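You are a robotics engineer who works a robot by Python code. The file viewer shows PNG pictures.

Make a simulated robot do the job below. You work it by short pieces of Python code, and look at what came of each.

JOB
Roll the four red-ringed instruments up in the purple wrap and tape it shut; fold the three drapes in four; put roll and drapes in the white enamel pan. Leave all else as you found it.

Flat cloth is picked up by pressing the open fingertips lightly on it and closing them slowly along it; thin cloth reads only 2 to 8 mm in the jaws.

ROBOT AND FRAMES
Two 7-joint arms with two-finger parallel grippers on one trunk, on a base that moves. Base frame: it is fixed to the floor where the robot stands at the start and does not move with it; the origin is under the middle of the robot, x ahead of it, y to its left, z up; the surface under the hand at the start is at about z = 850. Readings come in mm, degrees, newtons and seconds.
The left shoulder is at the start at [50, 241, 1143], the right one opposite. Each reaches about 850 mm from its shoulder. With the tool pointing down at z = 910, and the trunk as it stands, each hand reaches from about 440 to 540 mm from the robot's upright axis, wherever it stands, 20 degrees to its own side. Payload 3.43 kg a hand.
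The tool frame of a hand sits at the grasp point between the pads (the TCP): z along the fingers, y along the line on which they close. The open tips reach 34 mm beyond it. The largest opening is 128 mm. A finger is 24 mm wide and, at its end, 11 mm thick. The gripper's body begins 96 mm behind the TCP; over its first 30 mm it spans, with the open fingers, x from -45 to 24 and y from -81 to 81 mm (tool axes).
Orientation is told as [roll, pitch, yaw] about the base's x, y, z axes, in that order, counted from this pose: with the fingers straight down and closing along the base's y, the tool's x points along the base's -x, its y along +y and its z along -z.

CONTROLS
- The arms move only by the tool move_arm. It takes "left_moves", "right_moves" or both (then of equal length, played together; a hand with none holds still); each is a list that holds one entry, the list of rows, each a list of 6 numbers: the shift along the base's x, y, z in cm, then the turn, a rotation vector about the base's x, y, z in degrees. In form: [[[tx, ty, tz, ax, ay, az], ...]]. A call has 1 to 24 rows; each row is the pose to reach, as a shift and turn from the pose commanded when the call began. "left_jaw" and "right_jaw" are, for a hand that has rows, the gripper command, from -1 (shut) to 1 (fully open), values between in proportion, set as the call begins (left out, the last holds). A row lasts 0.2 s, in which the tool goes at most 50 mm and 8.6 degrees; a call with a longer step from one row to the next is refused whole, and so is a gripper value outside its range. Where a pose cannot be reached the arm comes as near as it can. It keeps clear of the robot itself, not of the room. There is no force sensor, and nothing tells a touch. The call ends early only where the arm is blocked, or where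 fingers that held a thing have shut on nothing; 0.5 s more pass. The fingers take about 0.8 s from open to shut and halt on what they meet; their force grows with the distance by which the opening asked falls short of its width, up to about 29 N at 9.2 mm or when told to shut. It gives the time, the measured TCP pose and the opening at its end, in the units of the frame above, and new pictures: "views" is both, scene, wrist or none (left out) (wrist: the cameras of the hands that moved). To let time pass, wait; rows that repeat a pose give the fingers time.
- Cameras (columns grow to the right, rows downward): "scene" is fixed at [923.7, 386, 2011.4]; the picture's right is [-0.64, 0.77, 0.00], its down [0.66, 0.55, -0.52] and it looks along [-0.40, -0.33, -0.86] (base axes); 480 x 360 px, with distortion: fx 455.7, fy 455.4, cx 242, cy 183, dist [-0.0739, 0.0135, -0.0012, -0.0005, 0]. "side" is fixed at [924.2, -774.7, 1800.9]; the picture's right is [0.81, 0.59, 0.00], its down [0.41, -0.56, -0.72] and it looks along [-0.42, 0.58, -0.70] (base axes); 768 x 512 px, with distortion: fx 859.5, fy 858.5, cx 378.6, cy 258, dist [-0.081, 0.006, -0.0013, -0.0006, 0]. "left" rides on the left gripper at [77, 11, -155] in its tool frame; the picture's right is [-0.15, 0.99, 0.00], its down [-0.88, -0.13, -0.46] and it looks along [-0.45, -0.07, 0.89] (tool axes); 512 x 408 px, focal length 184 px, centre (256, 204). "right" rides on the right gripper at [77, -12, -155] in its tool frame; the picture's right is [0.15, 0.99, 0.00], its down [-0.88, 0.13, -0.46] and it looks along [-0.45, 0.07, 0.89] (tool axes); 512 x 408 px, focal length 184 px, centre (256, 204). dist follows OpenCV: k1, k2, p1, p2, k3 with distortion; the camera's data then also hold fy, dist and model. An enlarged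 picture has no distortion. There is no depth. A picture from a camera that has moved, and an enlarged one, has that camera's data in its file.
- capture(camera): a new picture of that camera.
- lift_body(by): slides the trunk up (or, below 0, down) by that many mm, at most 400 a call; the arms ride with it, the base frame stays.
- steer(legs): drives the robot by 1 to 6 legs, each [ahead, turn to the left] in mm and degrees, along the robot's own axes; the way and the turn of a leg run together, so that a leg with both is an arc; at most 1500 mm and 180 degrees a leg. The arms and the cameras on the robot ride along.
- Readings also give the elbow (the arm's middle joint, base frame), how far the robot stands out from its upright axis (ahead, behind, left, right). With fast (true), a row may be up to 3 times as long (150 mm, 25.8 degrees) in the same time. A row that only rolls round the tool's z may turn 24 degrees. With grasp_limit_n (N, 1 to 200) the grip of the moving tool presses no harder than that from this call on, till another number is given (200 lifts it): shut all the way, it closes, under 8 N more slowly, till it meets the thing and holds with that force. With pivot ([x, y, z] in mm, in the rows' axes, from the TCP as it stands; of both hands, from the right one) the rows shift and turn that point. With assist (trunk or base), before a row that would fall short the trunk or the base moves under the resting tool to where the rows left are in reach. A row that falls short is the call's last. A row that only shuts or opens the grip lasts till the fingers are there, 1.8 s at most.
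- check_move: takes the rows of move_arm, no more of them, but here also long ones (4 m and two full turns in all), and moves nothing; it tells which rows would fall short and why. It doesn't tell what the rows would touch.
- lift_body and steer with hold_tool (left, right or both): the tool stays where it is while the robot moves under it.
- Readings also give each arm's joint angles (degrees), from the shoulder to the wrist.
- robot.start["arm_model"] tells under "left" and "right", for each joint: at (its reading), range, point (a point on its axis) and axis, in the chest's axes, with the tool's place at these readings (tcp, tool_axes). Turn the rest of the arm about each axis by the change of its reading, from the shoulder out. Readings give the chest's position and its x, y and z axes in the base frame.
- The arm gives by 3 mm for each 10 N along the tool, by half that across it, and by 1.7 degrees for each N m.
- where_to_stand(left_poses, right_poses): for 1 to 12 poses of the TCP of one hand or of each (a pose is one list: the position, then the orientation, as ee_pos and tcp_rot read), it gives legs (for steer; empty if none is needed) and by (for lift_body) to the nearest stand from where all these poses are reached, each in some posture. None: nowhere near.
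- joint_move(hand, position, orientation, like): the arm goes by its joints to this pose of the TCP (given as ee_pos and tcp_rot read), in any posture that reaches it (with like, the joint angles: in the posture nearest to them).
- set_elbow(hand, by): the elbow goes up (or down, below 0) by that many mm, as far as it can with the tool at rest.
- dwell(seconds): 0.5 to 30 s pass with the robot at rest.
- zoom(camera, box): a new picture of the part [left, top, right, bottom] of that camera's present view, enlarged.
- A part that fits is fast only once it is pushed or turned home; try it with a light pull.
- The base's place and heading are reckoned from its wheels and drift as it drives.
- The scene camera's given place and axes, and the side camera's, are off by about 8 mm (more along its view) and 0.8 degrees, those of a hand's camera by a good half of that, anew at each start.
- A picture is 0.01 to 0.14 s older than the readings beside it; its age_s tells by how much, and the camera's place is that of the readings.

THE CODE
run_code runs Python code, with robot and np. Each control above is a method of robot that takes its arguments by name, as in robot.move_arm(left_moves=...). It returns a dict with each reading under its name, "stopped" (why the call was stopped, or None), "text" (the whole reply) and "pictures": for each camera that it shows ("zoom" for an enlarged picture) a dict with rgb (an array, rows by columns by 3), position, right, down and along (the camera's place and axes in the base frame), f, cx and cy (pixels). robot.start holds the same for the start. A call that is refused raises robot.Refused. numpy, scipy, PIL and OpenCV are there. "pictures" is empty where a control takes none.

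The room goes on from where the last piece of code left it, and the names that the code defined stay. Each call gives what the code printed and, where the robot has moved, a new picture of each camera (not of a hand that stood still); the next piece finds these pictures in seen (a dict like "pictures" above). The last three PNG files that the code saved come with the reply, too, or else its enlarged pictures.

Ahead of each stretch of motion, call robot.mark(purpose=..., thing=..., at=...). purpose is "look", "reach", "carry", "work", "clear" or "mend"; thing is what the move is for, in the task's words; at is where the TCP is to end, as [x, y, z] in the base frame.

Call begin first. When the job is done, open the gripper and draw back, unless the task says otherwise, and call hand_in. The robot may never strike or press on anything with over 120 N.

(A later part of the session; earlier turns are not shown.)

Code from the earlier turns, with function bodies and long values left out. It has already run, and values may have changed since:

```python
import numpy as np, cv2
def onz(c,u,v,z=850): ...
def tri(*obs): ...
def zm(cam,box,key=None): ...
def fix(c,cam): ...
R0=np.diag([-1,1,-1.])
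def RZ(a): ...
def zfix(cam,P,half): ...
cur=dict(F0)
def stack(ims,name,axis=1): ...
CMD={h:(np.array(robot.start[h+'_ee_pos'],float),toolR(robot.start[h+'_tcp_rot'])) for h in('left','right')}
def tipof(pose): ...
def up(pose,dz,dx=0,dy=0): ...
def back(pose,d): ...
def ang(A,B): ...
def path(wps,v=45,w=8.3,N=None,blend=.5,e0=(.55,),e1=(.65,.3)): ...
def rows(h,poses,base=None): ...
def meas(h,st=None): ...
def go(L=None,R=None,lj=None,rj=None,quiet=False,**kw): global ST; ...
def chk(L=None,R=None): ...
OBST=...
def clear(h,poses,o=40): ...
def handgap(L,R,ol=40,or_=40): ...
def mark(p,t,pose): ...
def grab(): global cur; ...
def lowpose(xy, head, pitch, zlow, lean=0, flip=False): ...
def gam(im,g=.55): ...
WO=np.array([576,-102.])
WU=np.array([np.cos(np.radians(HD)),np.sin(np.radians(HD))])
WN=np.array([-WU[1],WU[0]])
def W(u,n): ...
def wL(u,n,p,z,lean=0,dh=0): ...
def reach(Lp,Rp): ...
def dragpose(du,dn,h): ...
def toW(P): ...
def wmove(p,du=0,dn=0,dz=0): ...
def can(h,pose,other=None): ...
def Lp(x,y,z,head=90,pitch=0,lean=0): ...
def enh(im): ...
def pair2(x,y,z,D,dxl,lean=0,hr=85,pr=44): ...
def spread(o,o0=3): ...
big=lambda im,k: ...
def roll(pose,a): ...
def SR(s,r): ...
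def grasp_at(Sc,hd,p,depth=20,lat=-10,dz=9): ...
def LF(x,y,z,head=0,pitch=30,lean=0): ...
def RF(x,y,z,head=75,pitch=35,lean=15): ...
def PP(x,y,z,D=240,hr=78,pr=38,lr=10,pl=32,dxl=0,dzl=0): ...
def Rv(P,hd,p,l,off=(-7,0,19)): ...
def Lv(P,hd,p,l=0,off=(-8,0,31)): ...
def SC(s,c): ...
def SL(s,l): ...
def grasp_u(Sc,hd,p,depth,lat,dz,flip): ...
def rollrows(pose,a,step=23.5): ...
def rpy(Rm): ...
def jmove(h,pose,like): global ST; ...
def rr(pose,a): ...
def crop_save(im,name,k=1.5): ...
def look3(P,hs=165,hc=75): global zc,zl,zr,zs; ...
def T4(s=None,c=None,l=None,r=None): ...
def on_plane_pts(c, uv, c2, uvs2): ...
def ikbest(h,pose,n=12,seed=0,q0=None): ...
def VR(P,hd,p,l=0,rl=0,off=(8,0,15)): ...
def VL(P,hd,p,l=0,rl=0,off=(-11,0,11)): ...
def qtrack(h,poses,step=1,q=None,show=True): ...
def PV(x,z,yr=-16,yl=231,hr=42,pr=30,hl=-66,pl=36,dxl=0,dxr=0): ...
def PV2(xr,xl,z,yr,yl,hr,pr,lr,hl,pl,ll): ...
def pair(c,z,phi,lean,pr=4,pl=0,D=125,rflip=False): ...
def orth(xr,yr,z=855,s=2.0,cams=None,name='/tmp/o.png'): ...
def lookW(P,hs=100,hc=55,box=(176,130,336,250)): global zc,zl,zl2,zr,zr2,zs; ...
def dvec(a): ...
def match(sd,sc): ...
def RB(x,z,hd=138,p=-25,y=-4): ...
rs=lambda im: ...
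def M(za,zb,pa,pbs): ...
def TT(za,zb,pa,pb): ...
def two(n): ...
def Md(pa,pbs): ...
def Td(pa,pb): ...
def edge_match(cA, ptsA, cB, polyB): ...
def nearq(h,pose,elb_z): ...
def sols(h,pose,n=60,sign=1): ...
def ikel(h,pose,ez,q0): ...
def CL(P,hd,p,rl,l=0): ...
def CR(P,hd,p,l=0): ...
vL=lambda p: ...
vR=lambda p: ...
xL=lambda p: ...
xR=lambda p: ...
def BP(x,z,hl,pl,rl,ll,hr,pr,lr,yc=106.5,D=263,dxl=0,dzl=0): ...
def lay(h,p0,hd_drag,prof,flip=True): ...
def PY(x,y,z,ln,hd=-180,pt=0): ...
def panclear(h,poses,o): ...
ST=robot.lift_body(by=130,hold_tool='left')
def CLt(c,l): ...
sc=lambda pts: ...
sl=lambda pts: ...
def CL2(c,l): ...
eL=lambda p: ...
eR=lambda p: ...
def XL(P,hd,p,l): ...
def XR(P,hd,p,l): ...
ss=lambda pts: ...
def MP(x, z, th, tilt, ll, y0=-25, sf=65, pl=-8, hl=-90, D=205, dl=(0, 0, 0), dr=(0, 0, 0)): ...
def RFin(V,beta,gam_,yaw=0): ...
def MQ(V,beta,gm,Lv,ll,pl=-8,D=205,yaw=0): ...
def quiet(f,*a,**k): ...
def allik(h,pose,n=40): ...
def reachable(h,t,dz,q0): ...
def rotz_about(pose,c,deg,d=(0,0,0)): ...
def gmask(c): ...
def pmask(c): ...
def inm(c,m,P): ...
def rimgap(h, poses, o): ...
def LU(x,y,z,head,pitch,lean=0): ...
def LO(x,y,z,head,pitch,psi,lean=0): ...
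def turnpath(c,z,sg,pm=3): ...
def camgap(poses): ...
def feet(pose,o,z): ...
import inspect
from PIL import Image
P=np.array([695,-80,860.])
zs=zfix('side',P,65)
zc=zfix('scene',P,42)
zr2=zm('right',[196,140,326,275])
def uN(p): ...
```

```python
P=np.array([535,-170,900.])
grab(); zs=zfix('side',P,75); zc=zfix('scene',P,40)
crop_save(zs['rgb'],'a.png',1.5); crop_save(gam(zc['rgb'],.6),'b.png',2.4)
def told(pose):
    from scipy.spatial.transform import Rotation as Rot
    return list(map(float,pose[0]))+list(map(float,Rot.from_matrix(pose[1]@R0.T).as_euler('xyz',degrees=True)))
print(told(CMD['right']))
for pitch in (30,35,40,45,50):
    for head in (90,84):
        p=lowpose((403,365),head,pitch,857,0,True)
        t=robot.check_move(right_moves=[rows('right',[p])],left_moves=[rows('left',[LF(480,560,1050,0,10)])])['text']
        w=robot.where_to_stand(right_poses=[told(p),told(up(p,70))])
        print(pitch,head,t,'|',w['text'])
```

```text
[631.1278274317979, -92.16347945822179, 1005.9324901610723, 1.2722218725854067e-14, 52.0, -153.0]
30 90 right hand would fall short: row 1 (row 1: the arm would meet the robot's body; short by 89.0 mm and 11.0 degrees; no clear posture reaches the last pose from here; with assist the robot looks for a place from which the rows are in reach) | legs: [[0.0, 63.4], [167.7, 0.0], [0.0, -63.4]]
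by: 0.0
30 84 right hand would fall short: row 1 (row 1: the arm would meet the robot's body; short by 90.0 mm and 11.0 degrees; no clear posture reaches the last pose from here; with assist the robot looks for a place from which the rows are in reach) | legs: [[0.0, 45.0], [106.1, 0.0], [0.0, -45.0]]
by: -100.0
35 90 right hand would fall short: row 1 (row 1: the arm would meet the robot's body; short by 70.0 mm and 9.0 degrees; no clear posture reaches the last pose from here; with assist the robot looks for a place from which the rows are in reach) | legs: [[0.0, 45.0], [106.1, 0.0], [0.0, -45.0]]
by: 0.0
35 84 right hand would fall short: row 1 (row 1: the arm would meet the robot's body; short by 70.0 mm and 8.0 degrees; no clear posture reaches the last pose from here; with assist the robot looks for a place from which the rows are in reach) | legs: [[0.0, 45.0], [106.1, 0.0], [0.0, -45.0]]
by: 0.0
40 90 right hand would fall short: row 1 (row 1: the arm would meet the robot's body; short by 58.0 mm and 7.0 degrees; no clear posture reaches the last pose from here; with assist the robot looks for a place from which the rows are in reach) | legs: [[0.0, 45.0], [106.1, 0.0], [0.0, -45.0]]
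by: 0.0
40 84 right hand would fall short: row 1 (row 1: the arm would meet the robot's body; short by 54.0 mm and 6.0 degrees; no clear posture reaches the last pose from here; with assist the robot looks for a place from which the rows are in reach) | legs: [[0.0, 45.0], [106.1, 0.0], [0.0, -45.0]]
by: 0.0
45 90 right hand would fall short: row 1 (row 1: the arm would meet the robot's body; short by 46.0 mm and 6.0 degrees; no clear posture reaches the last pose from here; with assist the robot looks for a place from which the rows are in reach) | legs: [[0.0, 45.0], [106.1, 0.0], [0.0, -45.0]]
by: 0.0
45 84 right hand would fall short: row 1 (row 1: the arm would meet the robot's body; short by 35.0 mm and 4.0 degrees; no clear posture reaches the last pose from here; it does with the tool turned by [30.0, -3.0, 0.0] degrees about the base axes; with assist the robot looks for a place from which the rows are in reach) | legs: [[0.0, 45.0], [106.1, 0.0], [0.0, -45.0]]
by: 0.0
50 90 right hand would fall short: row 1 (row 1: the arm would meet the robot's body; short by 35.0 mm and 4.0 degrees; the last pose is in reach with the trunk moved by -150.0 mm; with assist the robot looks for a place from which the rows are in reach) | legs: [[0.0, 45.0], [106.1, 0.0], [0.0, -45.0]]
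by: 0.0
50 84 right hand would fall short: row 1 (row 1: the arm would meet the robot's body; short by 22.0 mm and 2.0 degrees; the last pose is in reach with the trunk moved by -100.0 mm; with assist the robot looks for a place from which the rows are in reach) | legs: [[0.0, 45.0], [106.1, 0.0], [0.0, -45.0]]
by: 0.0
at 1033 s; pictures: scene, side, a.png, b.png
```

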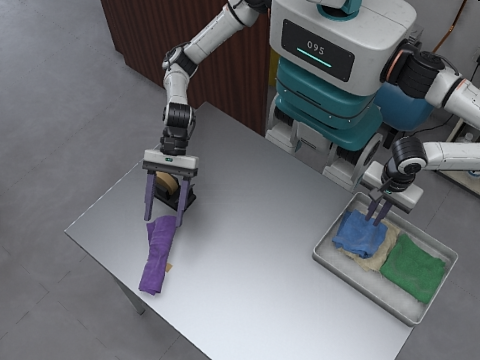

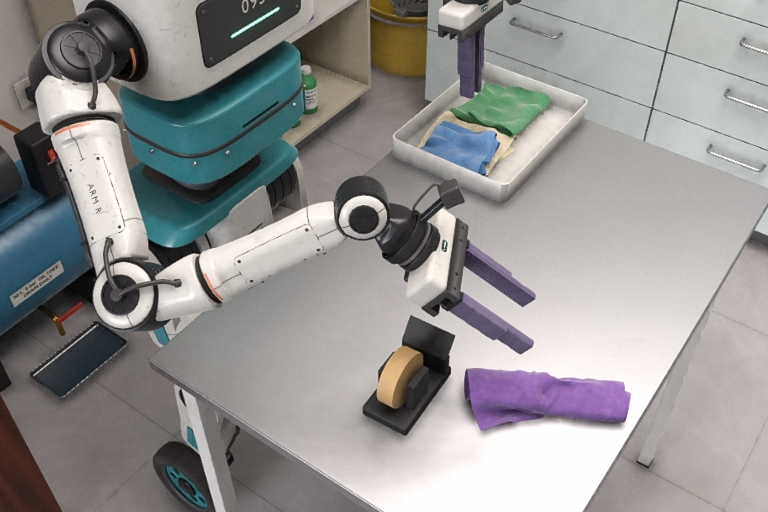

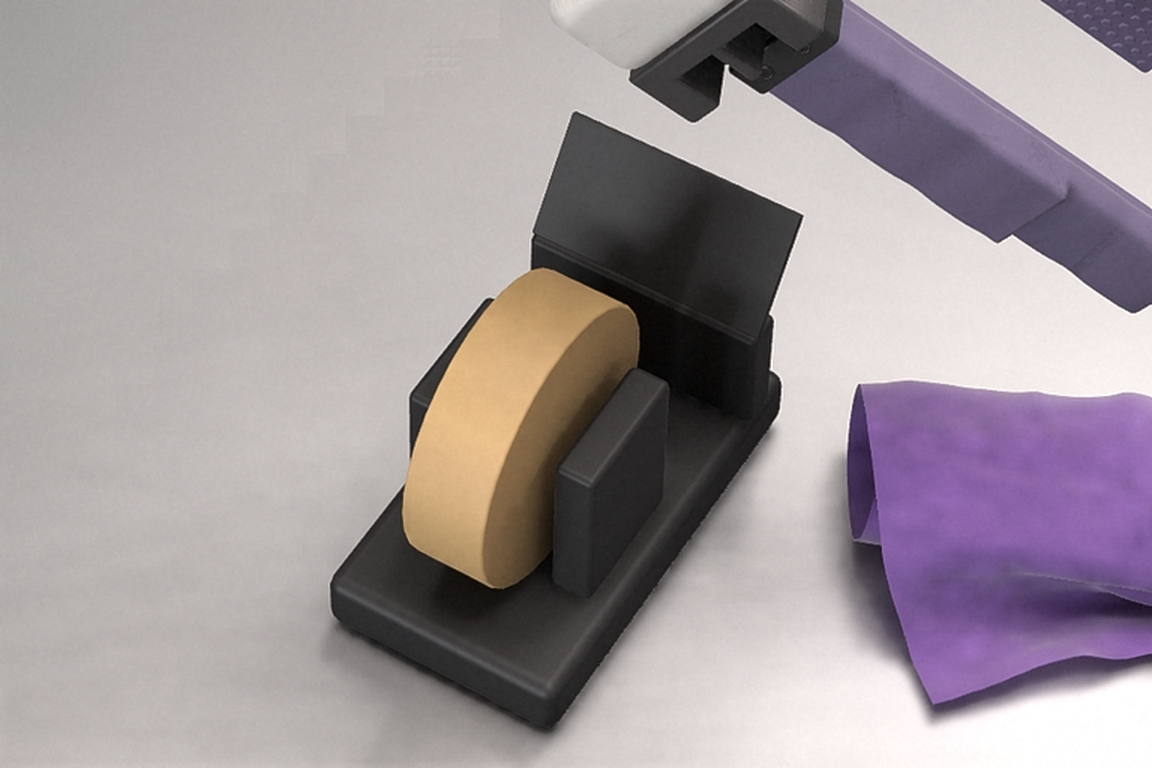

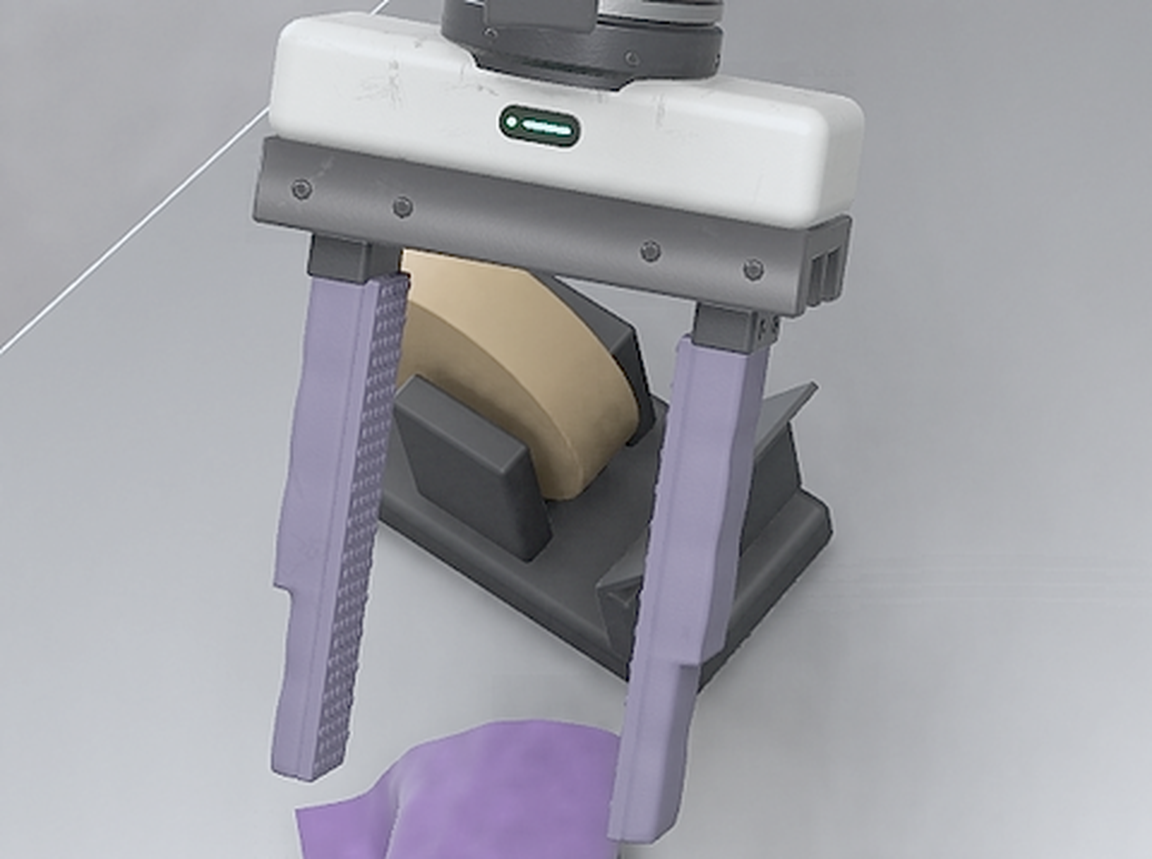

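```python
S=lambda u,v:(zs,u/1.5,v/1.5); C=lambda u,v:(zc,u/2.4,v/2.4)
A=tri(S(576,112),C(815,384)); print('plate top -x corner',A)
for z in (915,920,925,930,935,940): print(z,onz(zs,576/1.5,112/1.5,z).round(1),onz(zs,802/1.5,216/1.5,z).round(1))
print('plate root -x',tri(S(533,236),C(790,421)))
print('plate root +x',tri(S(752,343),C(596,584)))
print('cheek +x, y-',tri(S(572,480),C(416,376)))
print('cheek +x, y+',tri(S(668,386),C(508,474)))
print('base corner', tri(S(780,378),C(700,668)))
```

```text
plate top -x corner (array([ 498.1, -117.1,  934.5]), array([0.3, 0.3]))
915 [ 488.8 -102.3  915. ] [559. -98. 915.]
920 [ 491.3 -106.1  920. ] [ 561.  -101.9  920. ]
925 [ 493.7 -109.9  925. ] [ 563.1 -105.7  925. ]
930 [ 496.2 -113.7  930. ] [ 565.1 -109.5  930. ]
935 [ 498.6 -117.5  935. ] [ 567.2 -113.3  935. ]
940 [ 501.1 -121.3  940. ] [ 569.3 -117.2  940. ]
plate root -x (array([ 495.7, -132.5,  896.4]), array([0., 0.]))
plate root +x (array([ 567. , -135.1,  904.8]), array([0.4, 0.4]))
cheek +x, y- (array([ 557.1, -207.7,  917.7]), array([2.3, 2.3]))
cheek +x, y+ (array([ 562. , -168.8,  917.8]), array([0.7, 0.7]))
base corner (array([ 560.6, -113.3,  867.1]), array([4.4, 4.4]))
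at 1033 s; pictures: none, as the robot has not moved
```

```python
z1=fix(zm('side',[40,230,400,500]),'side'); z2=fix(zm('scene',[230,60,430,210]),'scene'); z3=fix(zm('side',[90,30,390,260]),'side')
crop_save(gam(z1['rgb'],.7),'a.png',1.5); crop_save(gam(z2['rgb'],.7),'b.png',2.4); crop_save(gam(z3['rgb'],.7),'c.png',1.5)
print(z1['rgb'].shape,z2['rgb'].shape,z3['rgb'].shape)
print(robot.start['text'][:1500])
```

```text
(512, 768, 3) (358, 480, 3) (512, 768, 3)
clock: 0.0
left_ee_pos: [434.5, 71.8, 1101.0]
left_tcp_rot: [0.0, 0.0, 0.0]
left_opening: 128.0
left_joint angles: [119.3, 22.1, -93.4, 89.0, -62.8, 98.1, -112.0]
left_elbow: [308.0, 339.0, 1286.0]
right_ee_pos: [334.1, -165.6, 1101.0]
right_tcp_rot: [0.0, -0.2, 0.0]
right_opening: 128.0
right_joint angles: [128.0, 44.8, -94.1, 117.3, -55.7, 97.6, -106.1]
right_elbow: [235.0, -445.0, 1286.0]
trunk travel left (down, up): [-314.0, 87.0]
robot x, y, heading: [1.7, 2.0, -0.2]
stands out: [480.0, 280.0, 400.0, 510.0]
chest position: [-0.0, 0.0, 1142.6]
chest axes: [[1.0, 0.0, 0.0], [0.0, 1.0, 0.0], [0.0, 0.0, 1.0]]
at 1033 s; pictures: a.png, b.png, c.png
```

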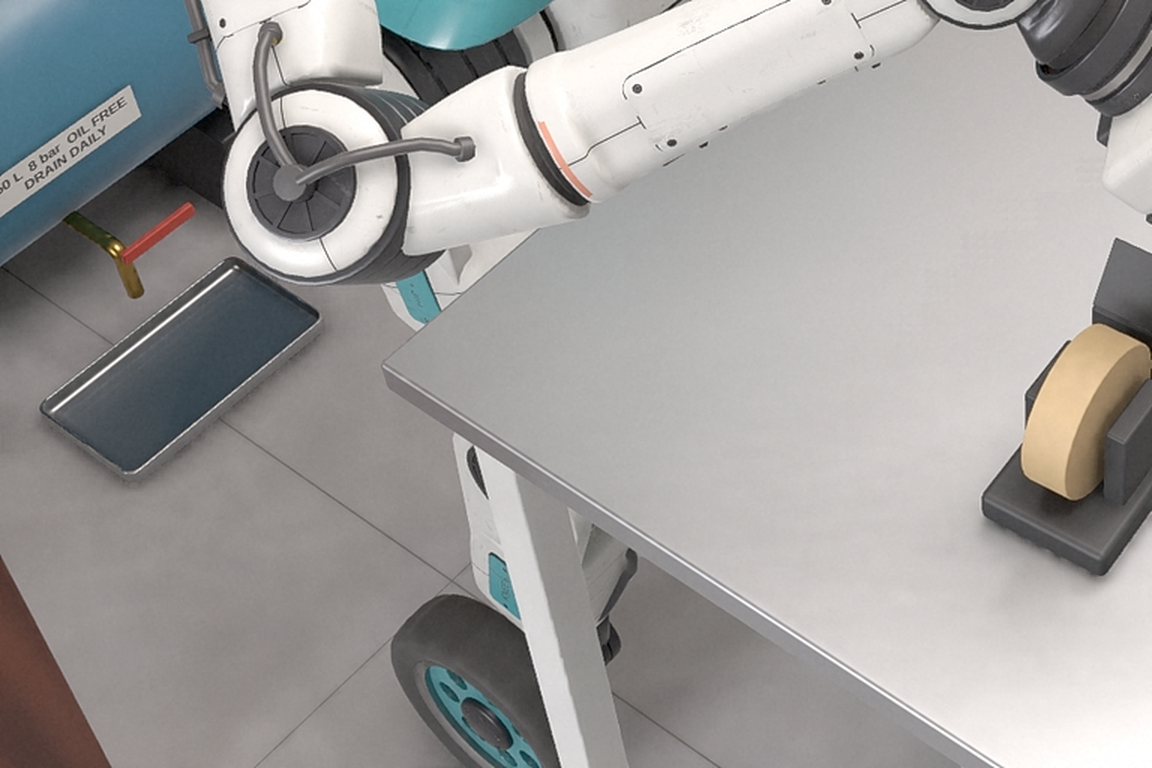

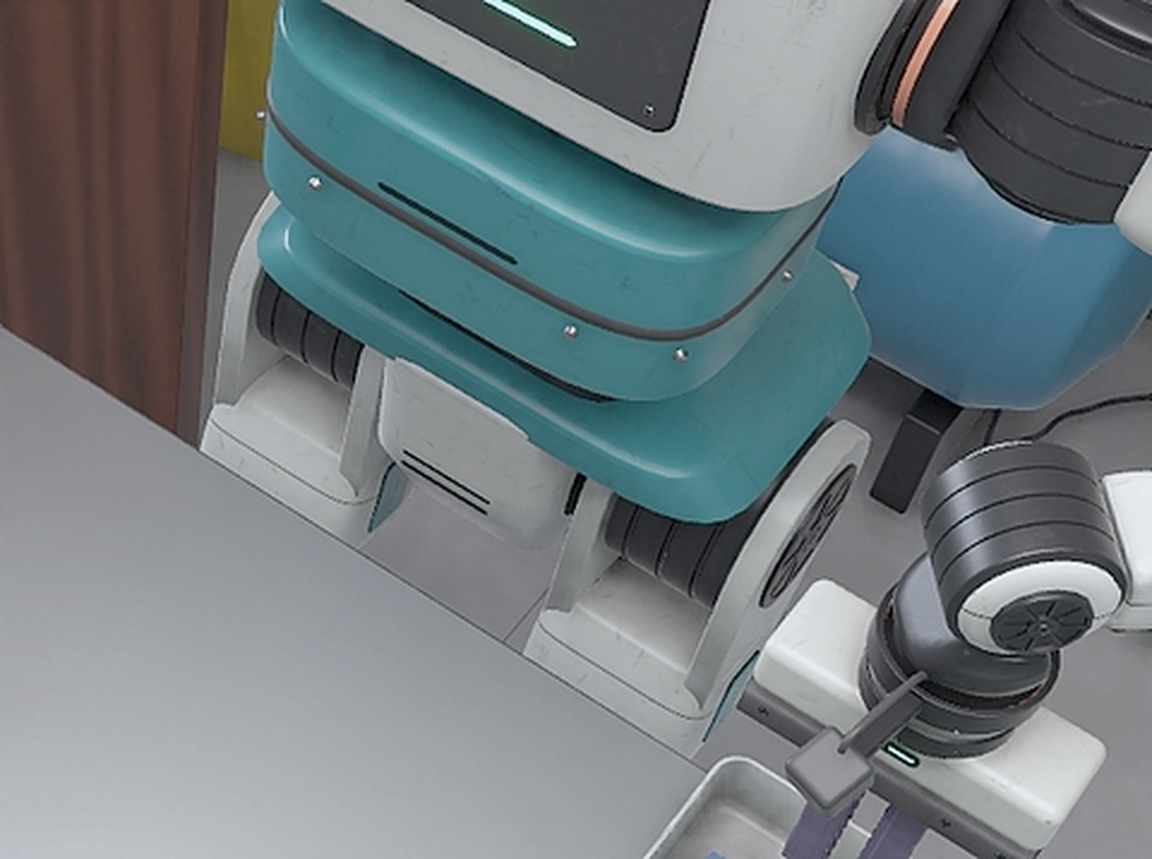

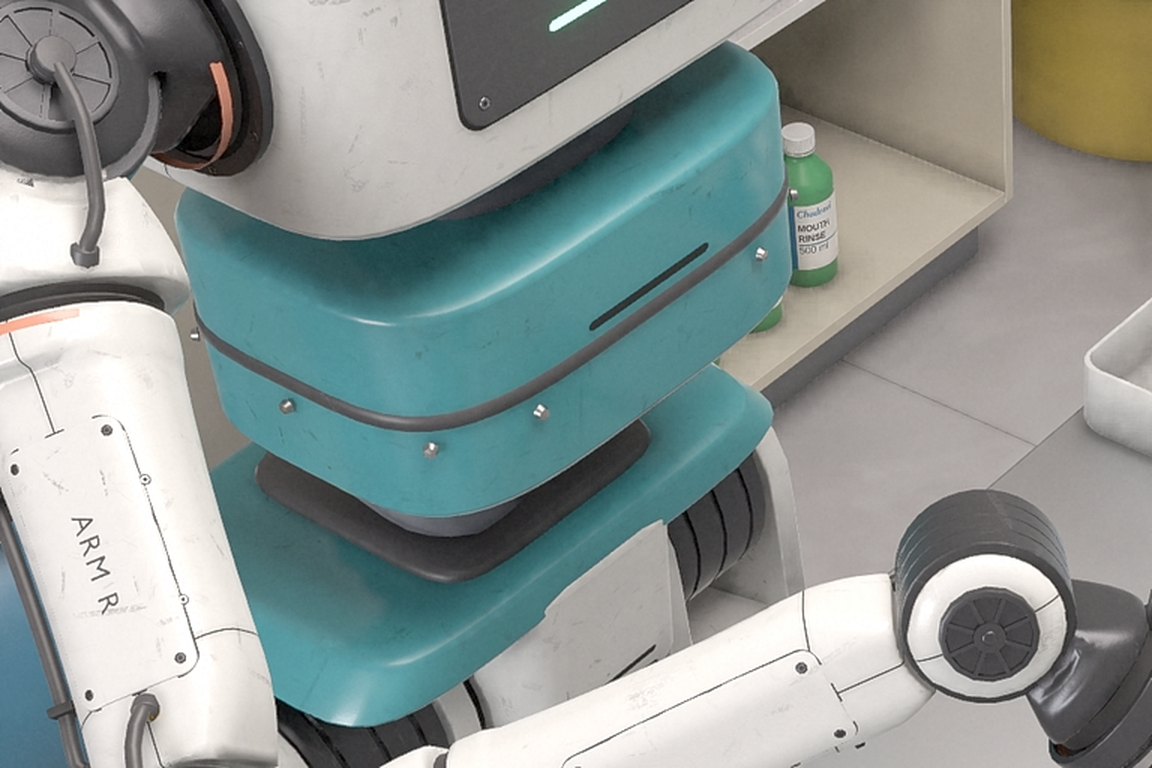

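```python
def rotp(p,th): return (RZ(th)@p[0],RZ(th)@p[1])
LP=LF(400,560,1080,10,10)
for th in (8,11,14,17,20):
    out=[]
    for y in (365,395):
        p=lowpose((403,y),90,32,857,0,True)
        out+= [can('right',rotp(p,-th),LP)[:22],can('right',rotp(up(p,70),-th),LP)[:22]]
    g=lowpose(W(112,-33),27,32,852.5,0,True)
    print(th,out,can('right',rotp(g,-th)))
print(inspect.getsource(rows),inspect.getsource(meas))
```

```text
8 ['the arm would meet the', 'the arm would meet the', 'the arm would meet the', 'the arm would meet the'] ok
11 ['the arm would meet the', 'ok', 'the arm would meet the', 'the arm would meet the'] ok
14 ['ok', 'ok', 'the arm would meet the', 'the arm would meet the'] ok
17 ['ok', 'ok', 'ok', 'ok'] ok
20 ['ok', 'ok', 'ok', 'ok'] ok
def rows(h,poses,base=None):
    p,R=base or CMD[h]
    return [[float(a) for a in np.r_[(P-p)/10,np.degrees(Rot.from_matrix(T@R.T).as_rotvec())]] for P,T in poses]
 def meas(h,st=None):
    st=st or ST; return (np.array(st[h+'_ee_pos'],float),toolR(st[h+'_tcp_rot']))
at 1033 s; pictures: scene, side
```

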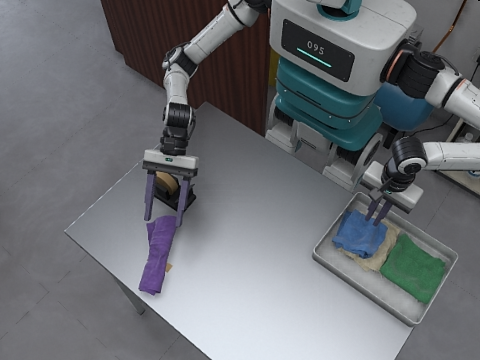

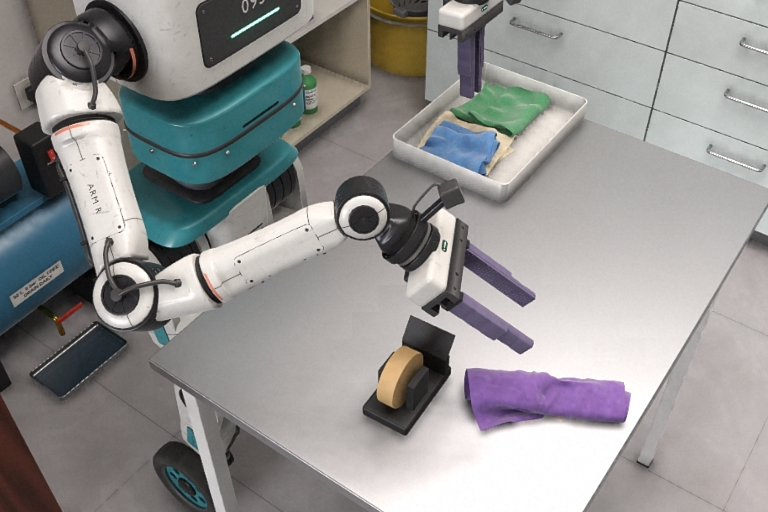

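```python
Pm=np.array([640,-90,1000.])
grab(); pre={'s':zfix('side',Pm,80),'c':zfix('scene',Pm,50),'r':cur['right'],'st':dict(ST),'m':meas('right')}
g=lowpose(W(112,-33),27,32,852.5,0,True)
mark('reach','roll (purple wrap with the instruments)',g)
ST=robot.steer(legs=[[0,20]],hold_tool='right')
print(ST['stopped'],ST['text'])
grab(); post={'s':zfix('side',Pm,80),'c':zfix('scene',Pm,50),'r':cur['right'],'m':meas('right')}
print((post['m'][0]-pre['m'][0]).round(1),ang(post['m'][1],pre['m'][1]))
stack([pre['s']['rgb'],post['s']['rgb']],'a.png'); stack([pre['c']['rgb'],post['c']['rgb']],'b.png'); stack([pre['r']['rgb'],post['r']['rgb']],'c.png')
```

```text
None clock: 1036.2
left_ee_pos: [187.4, 416.3, 1019.0]
left_tcp_rot: [0.0, 3.9, -160.4]
left_opening: 11.8
left_joint angles: [109.9, 85.5, -104.6, 136.0, -88.2, 90.0, 50.6]
left_elbow: [-95.0, 548.0, 1240.0]
right_ee_pos: [630.0, -97.7, 1006.7]
right_tcp_rot: [-0.3, 52.1, -154.0]
right_opening: 70.3
right_joint angles: [24.8, 56.3, -25.7, 118.5, -144.4, 62.3, 35.7]
right_elbow: [297.0, -419.0, 1075.0]
trunk travel left (down, up): [-401.0, 0.0]
robot x, y, heading: [-0.8, 0.1, 19.6]
stands out: [600.0, 280.0, 610.0, 570.0]
chest position: [-0.0, 0.1, 1229.8]
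chest axes: [[0.9433, 0.3319, 0.0], [-0.3319, 0.9433, -0.0001], [0.0, 0.0001, 1.0]]
[-0.9 -5.3  0.3] 0.7515059771987056
at 1036 s; pictures: scene, right, left, side, a.png, b.png, c.png
```

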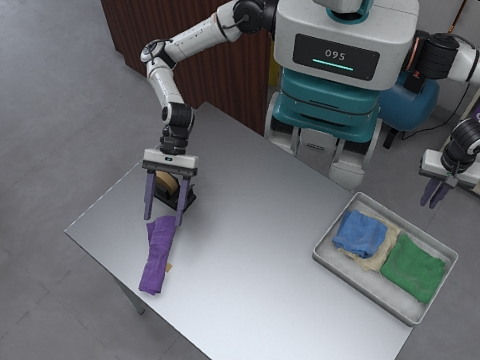

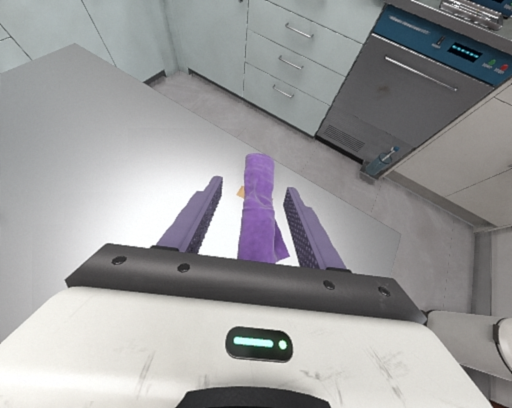

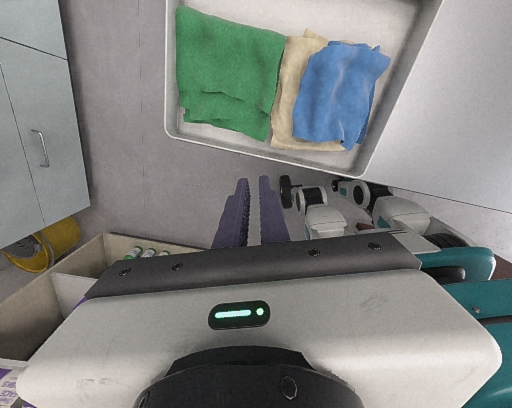

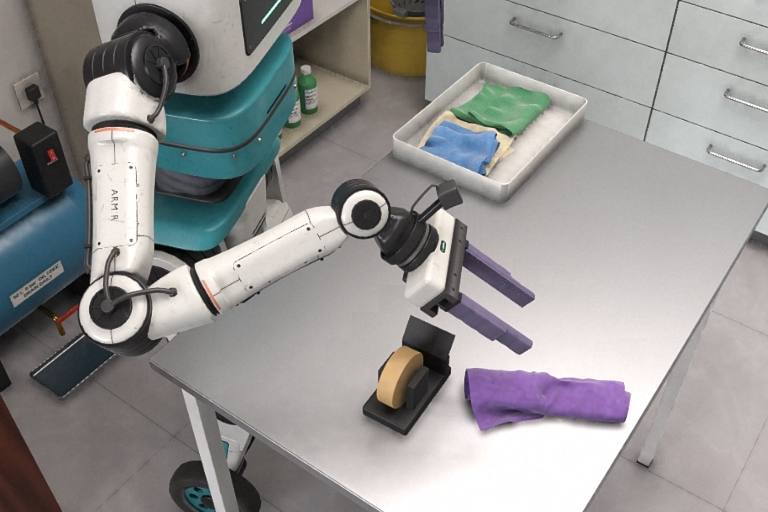

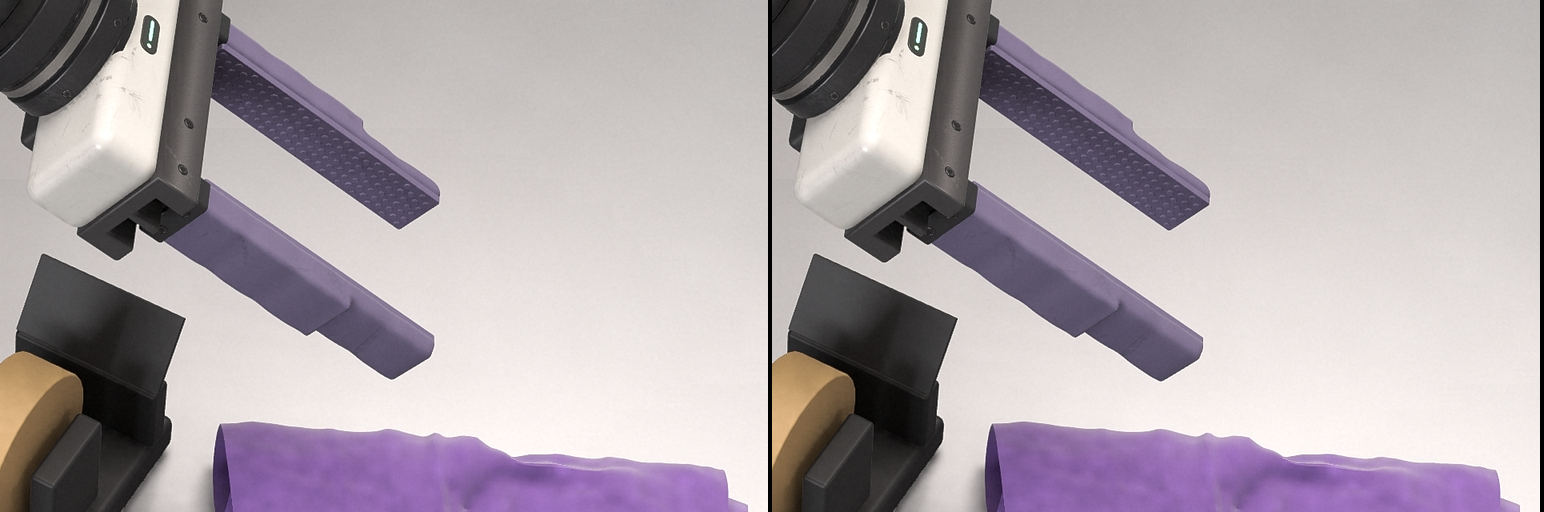

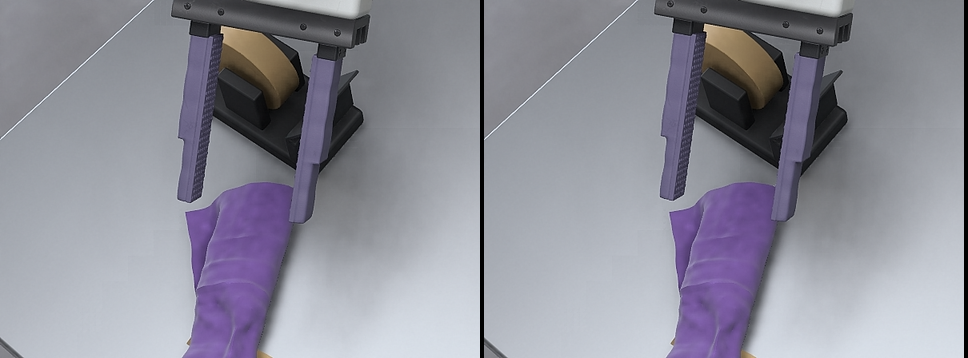

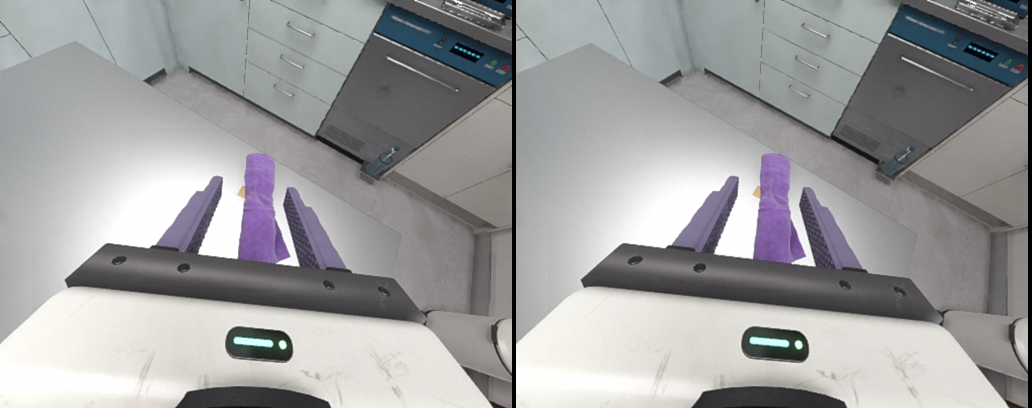

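```python
import cv2
def shift(a,b,u,v,h=22,r=12):
    A=cv2.cvtColor(a,cv2.COLOR_RGB2GRAY).astype(np.float32); B=cv2.cvtColor(b,cv2.COLOR_RGB2GRAY).astype(np.float32)
    u=int(u);v=int(v); T=A[v-h:v+h,u-h:u+h]; M=cv2.matchTemplate(B[v-h-r:v+h+r,u-h-r:u+h+r],T,cv2.TM_CCOEFF_NORMED)
    j,i=np.unravel_index(M.argmax(),M.shape)
    sub=lambda l,c,r_:(l-r_)/(2*(l-2*c+r_))
    return np.array([i-r+sub(M[j,i-1],M[j,i],M[j,i+1]),j-r+sub(M[j-1,i],M[j,i],M[j+1,i])])
ds=[]
for (us,vs),(uc,vc) in [((425,205),(302,212)),((415,358),(190,190))]:
    s_=shift(pre['s']['rgb'],post['s']['rgb'],us,vs); c_=shift(pre['c']['rgb'],post['c']['rgb'],uc,vc,14,8)
    a=tri((pre['s'],us,vs),(pre['c'],uc,vc))[0]; b=tri((post['s'],us+s_[0],vs+s_[1]),(post['c'],uc+c_[0],vc+c_[1]))[0]
    print(s_.round(2),c_.round(2),a,(b-a).round(1)); ds.append(b-a)
dtrue=np.mean(ds,0); dtold=tipof(post['m'])-tipof(pre['m']); print('true',dtrue,'told',dtold.round(1))
# left camera on the pan's corners as a second check
zl=cur['left']; crop_save(zl['rgb'],'a.png',2.5)
for u,v in [(165,131),(368,176)]: print(onz(zl,u,v,897).round(1))
print(ST['text'][:60], robot.capture(camera='scene')['text'][:500])
```

```text
[-1.84  1.2 ] [-1.93 -1.42] [633.1 -44.9 988.7] [ 0.1 -1.6  0.6]
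[-3.3   1.77] [-1.41 -2.2 ] [ 669.3 -118.7  988.2] [-0.5 -1.8  0.4]
true [-0.2 -1.7  0.5] told [-0.7 -5.5  0.4]
[216.4 557.7 897. ]
[213.8 240.2 897. ]
clock: 1036.2
left_ee_pos: [187.4, 416.3, 1019.0]
left_tcp_r taken
at 1036 s; pictures: a.png
```

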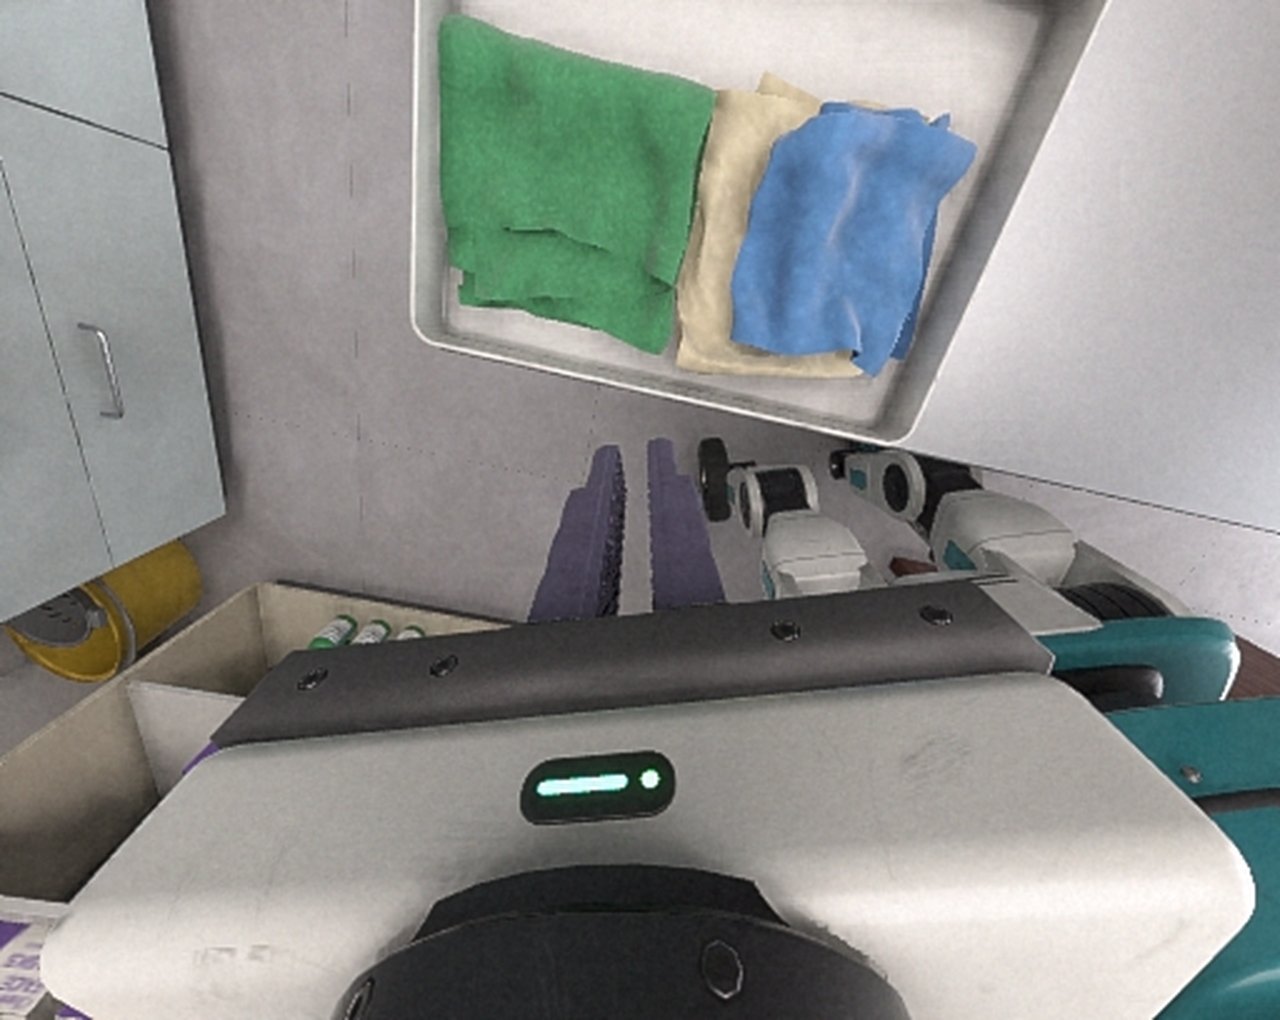

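```python
DTH=0.33
TT=lambda p: rotp(p,-DTH)      # true -> told
UT=lambda p: rotp(p,DTH)
CMD['left']=meas('left'); CMD['right']=meas('right')
OBST['disp']=((495,570),(-242,-111),(850,937)); OBST['reel']=((515,547),(-228,-148),(850,950))
PG=32
g=lowpose(W(104,-33),27,PG,852.3,0,True)
A=path([UT(CMD['right']),up(back(g,25),45),up(g,22)],v=35)
clear('right',A+[g],78)
chk(None,[TT(p) for p in A+[g]])
pl=lowpose((404,380),90,PG,856,0,True)
mid=lowpose((590,150),55,PG,905,0,True)
Cy=path([up(g,15),up(g,45,-5,20),mid,up(pl,70,8,-15),up(pl,45),pl],v=30)
chk(None,[TT(p) for p in A[::3]+[g]+Cy[::2]+[pl]])
panclear('right',Cy,40); print(rimgap('right',[pl],40)); handgap([CMD['left']],Cy,12,40)
print(len(A),len(Cy))
```

```text
right clear {'fing-table': (2.0, 6), 'body-disp': (16.5, 6)}
chk 7 every row is in reach
chk 15 every row is in reach
pan walls {'fing': (0.0, 19), 'body': (46.2, 21), 'cam': (123.4, 21), 'wrist': (94.5, 21)} lowest finger z 856.0
[51.6]
handgap (np.float64(110.7), 18, 'cam', 'cam')
6 22
at 1036 s; pictures: scene, side
```

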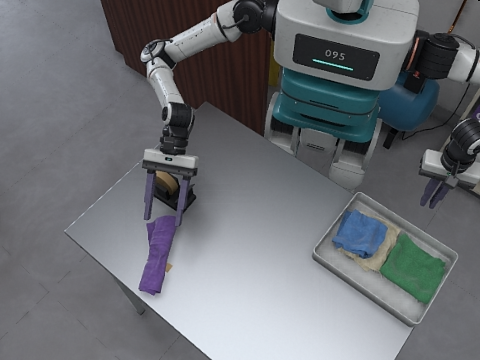

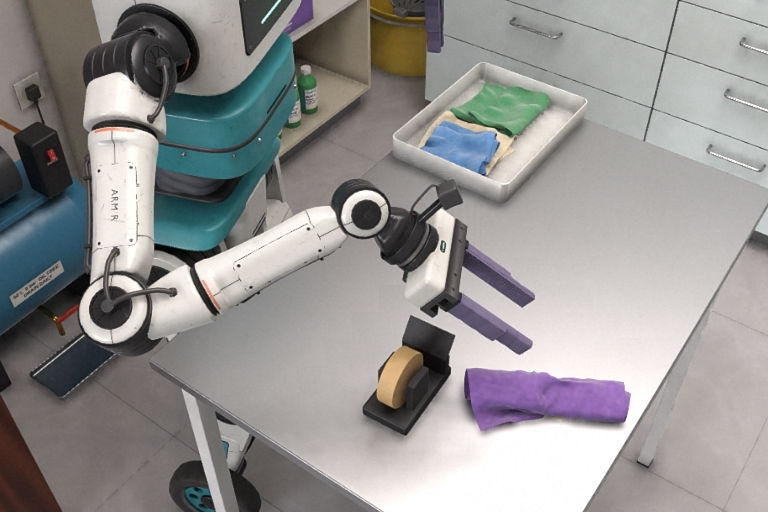

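```python
mark('reach','roll (purple wrap with the instruments)',TT(g))
go(R=[TT(p) for p in A],rj=78)
P=np.array([685,-80,865.])
grab(); zs=zfix('side',P,65); zc=zfix('scene',P,42); zr2=zm('right',[186,130,336,270])
crop_save(zs['rgb'],'a.png',1.5); crop_save(zc['rgb'],'b.png',2.4); crop_save(zr2['rgb'],'c.png',2)
```

```text
t 1037.8 rows 6 chest z 1229.8
  right tip [690.4 -83.6 880. ] err [-0.3 -0.1 -0.7] 0.3 open 78.1 q [39, 44, -37, 91, -135, 71, 20]
at 1038 s; pictures: scene, right, side, a.png, b.png, c.png
```

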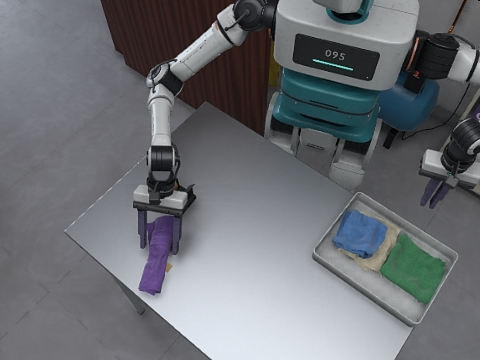

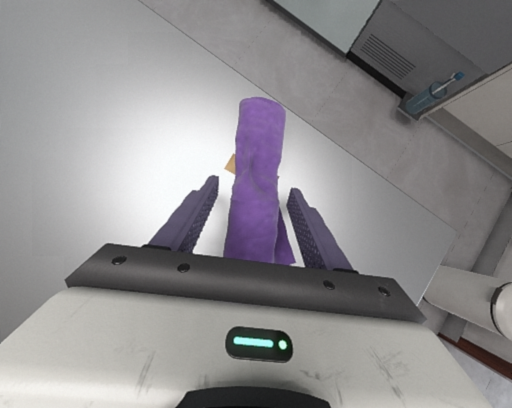

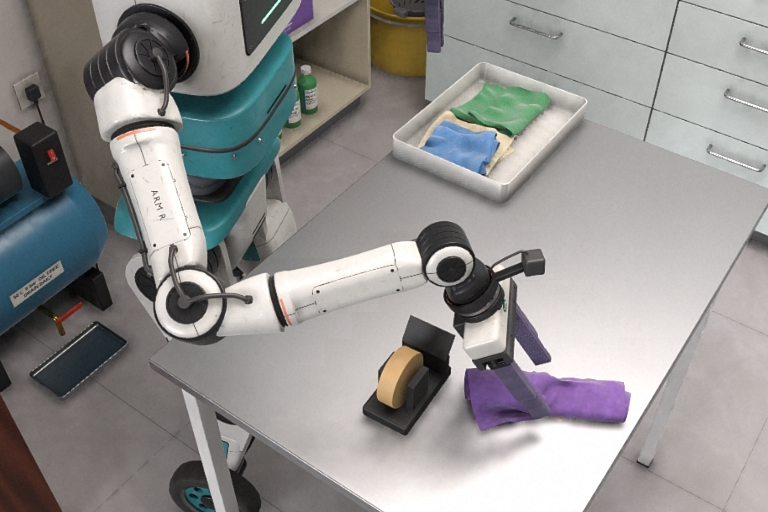

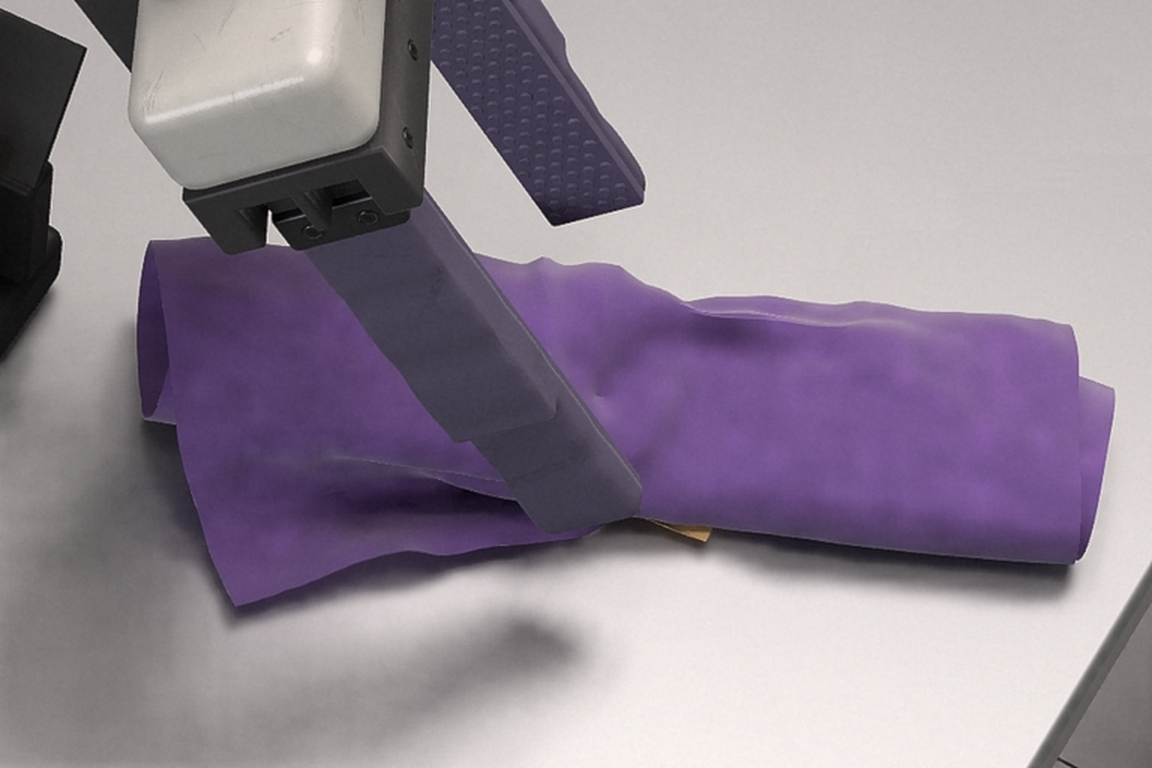

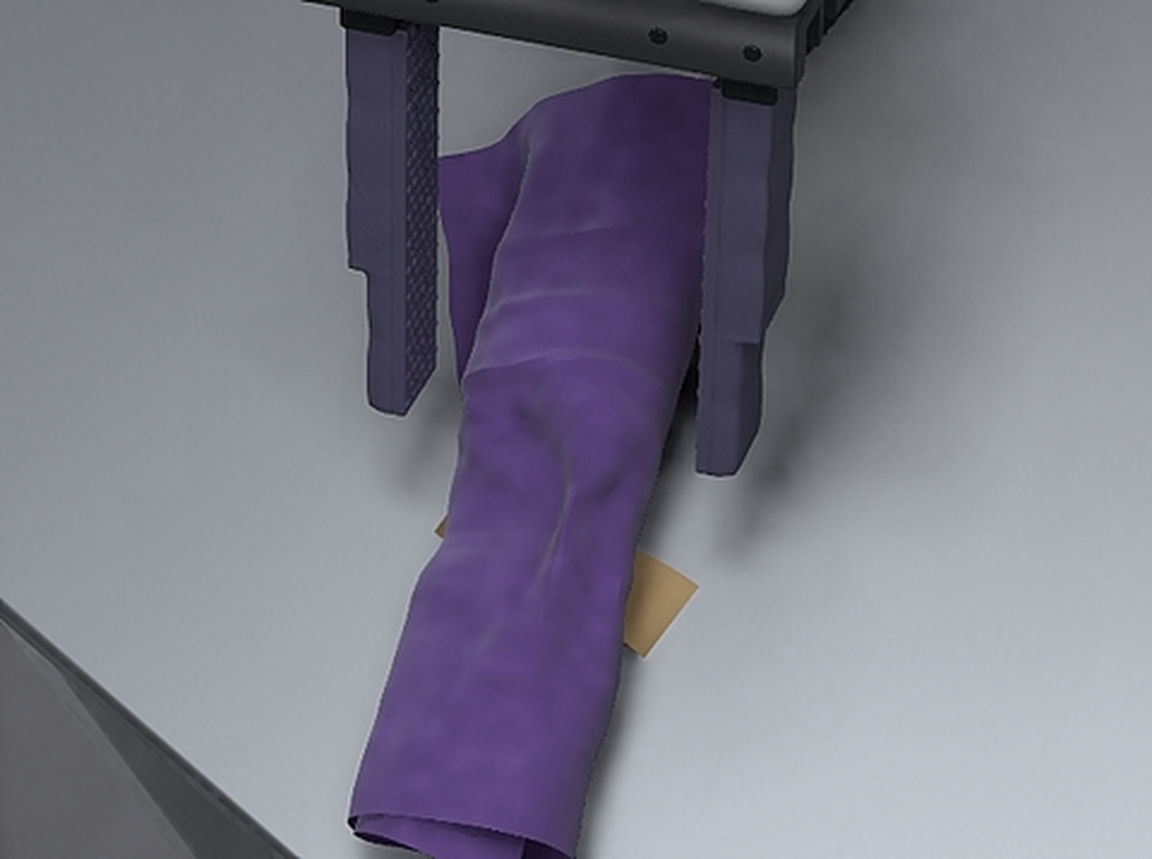

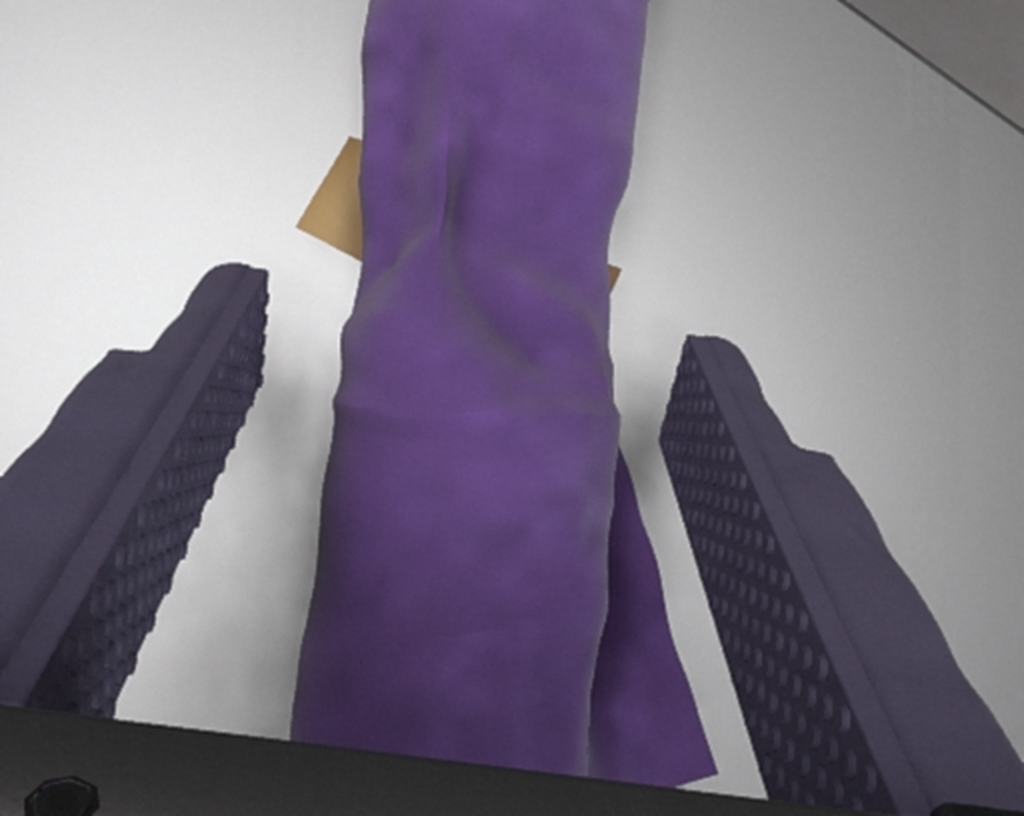

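```python
g=lowpose(W(104,-33),27,PG,852.6,0,True)
go(R=[TT(up(g,8)),TT(g)],grasp_limit_n=15)
go(rj=0,grasp_limit_n=15)
def lookR(P,hs=65,hc=42,box=(186,130,336,270)):
    global zs,zc,zr2
    grab(); zs=zfix('side',P,hs); zc=zfix('scene',P,hc); zr2=zm('right',list(box))
    crop_save(zs['rgb'],'a.png',1.5); crop_save(zc['rgb'],'b.png',2.4); crop_save(zr2['rgb'],'c.png',2)
lookR(np.array([690,-80,865.]),box=(166,85,356,275))
```

```text
t 1038.6 rows 2 chest z 1229.8
  right tip [690.5 -83.8 858.2] err [-0.2 -0.3 -0.8] 0.3 open 78.1 q [38, 43, -37, 89, -136, 68, 20]
t 1041.4 rows 1 chest z 1229.8
  right tip [690.5 -83.9 858.9] err [-0.3 -0.3 -0.1] 0.2 open 26.3 q [38, 43, -37, 89, -137, 68, 20]
at 1042 s; pictures: scene, right, side, a.png, b.png, c.png
```

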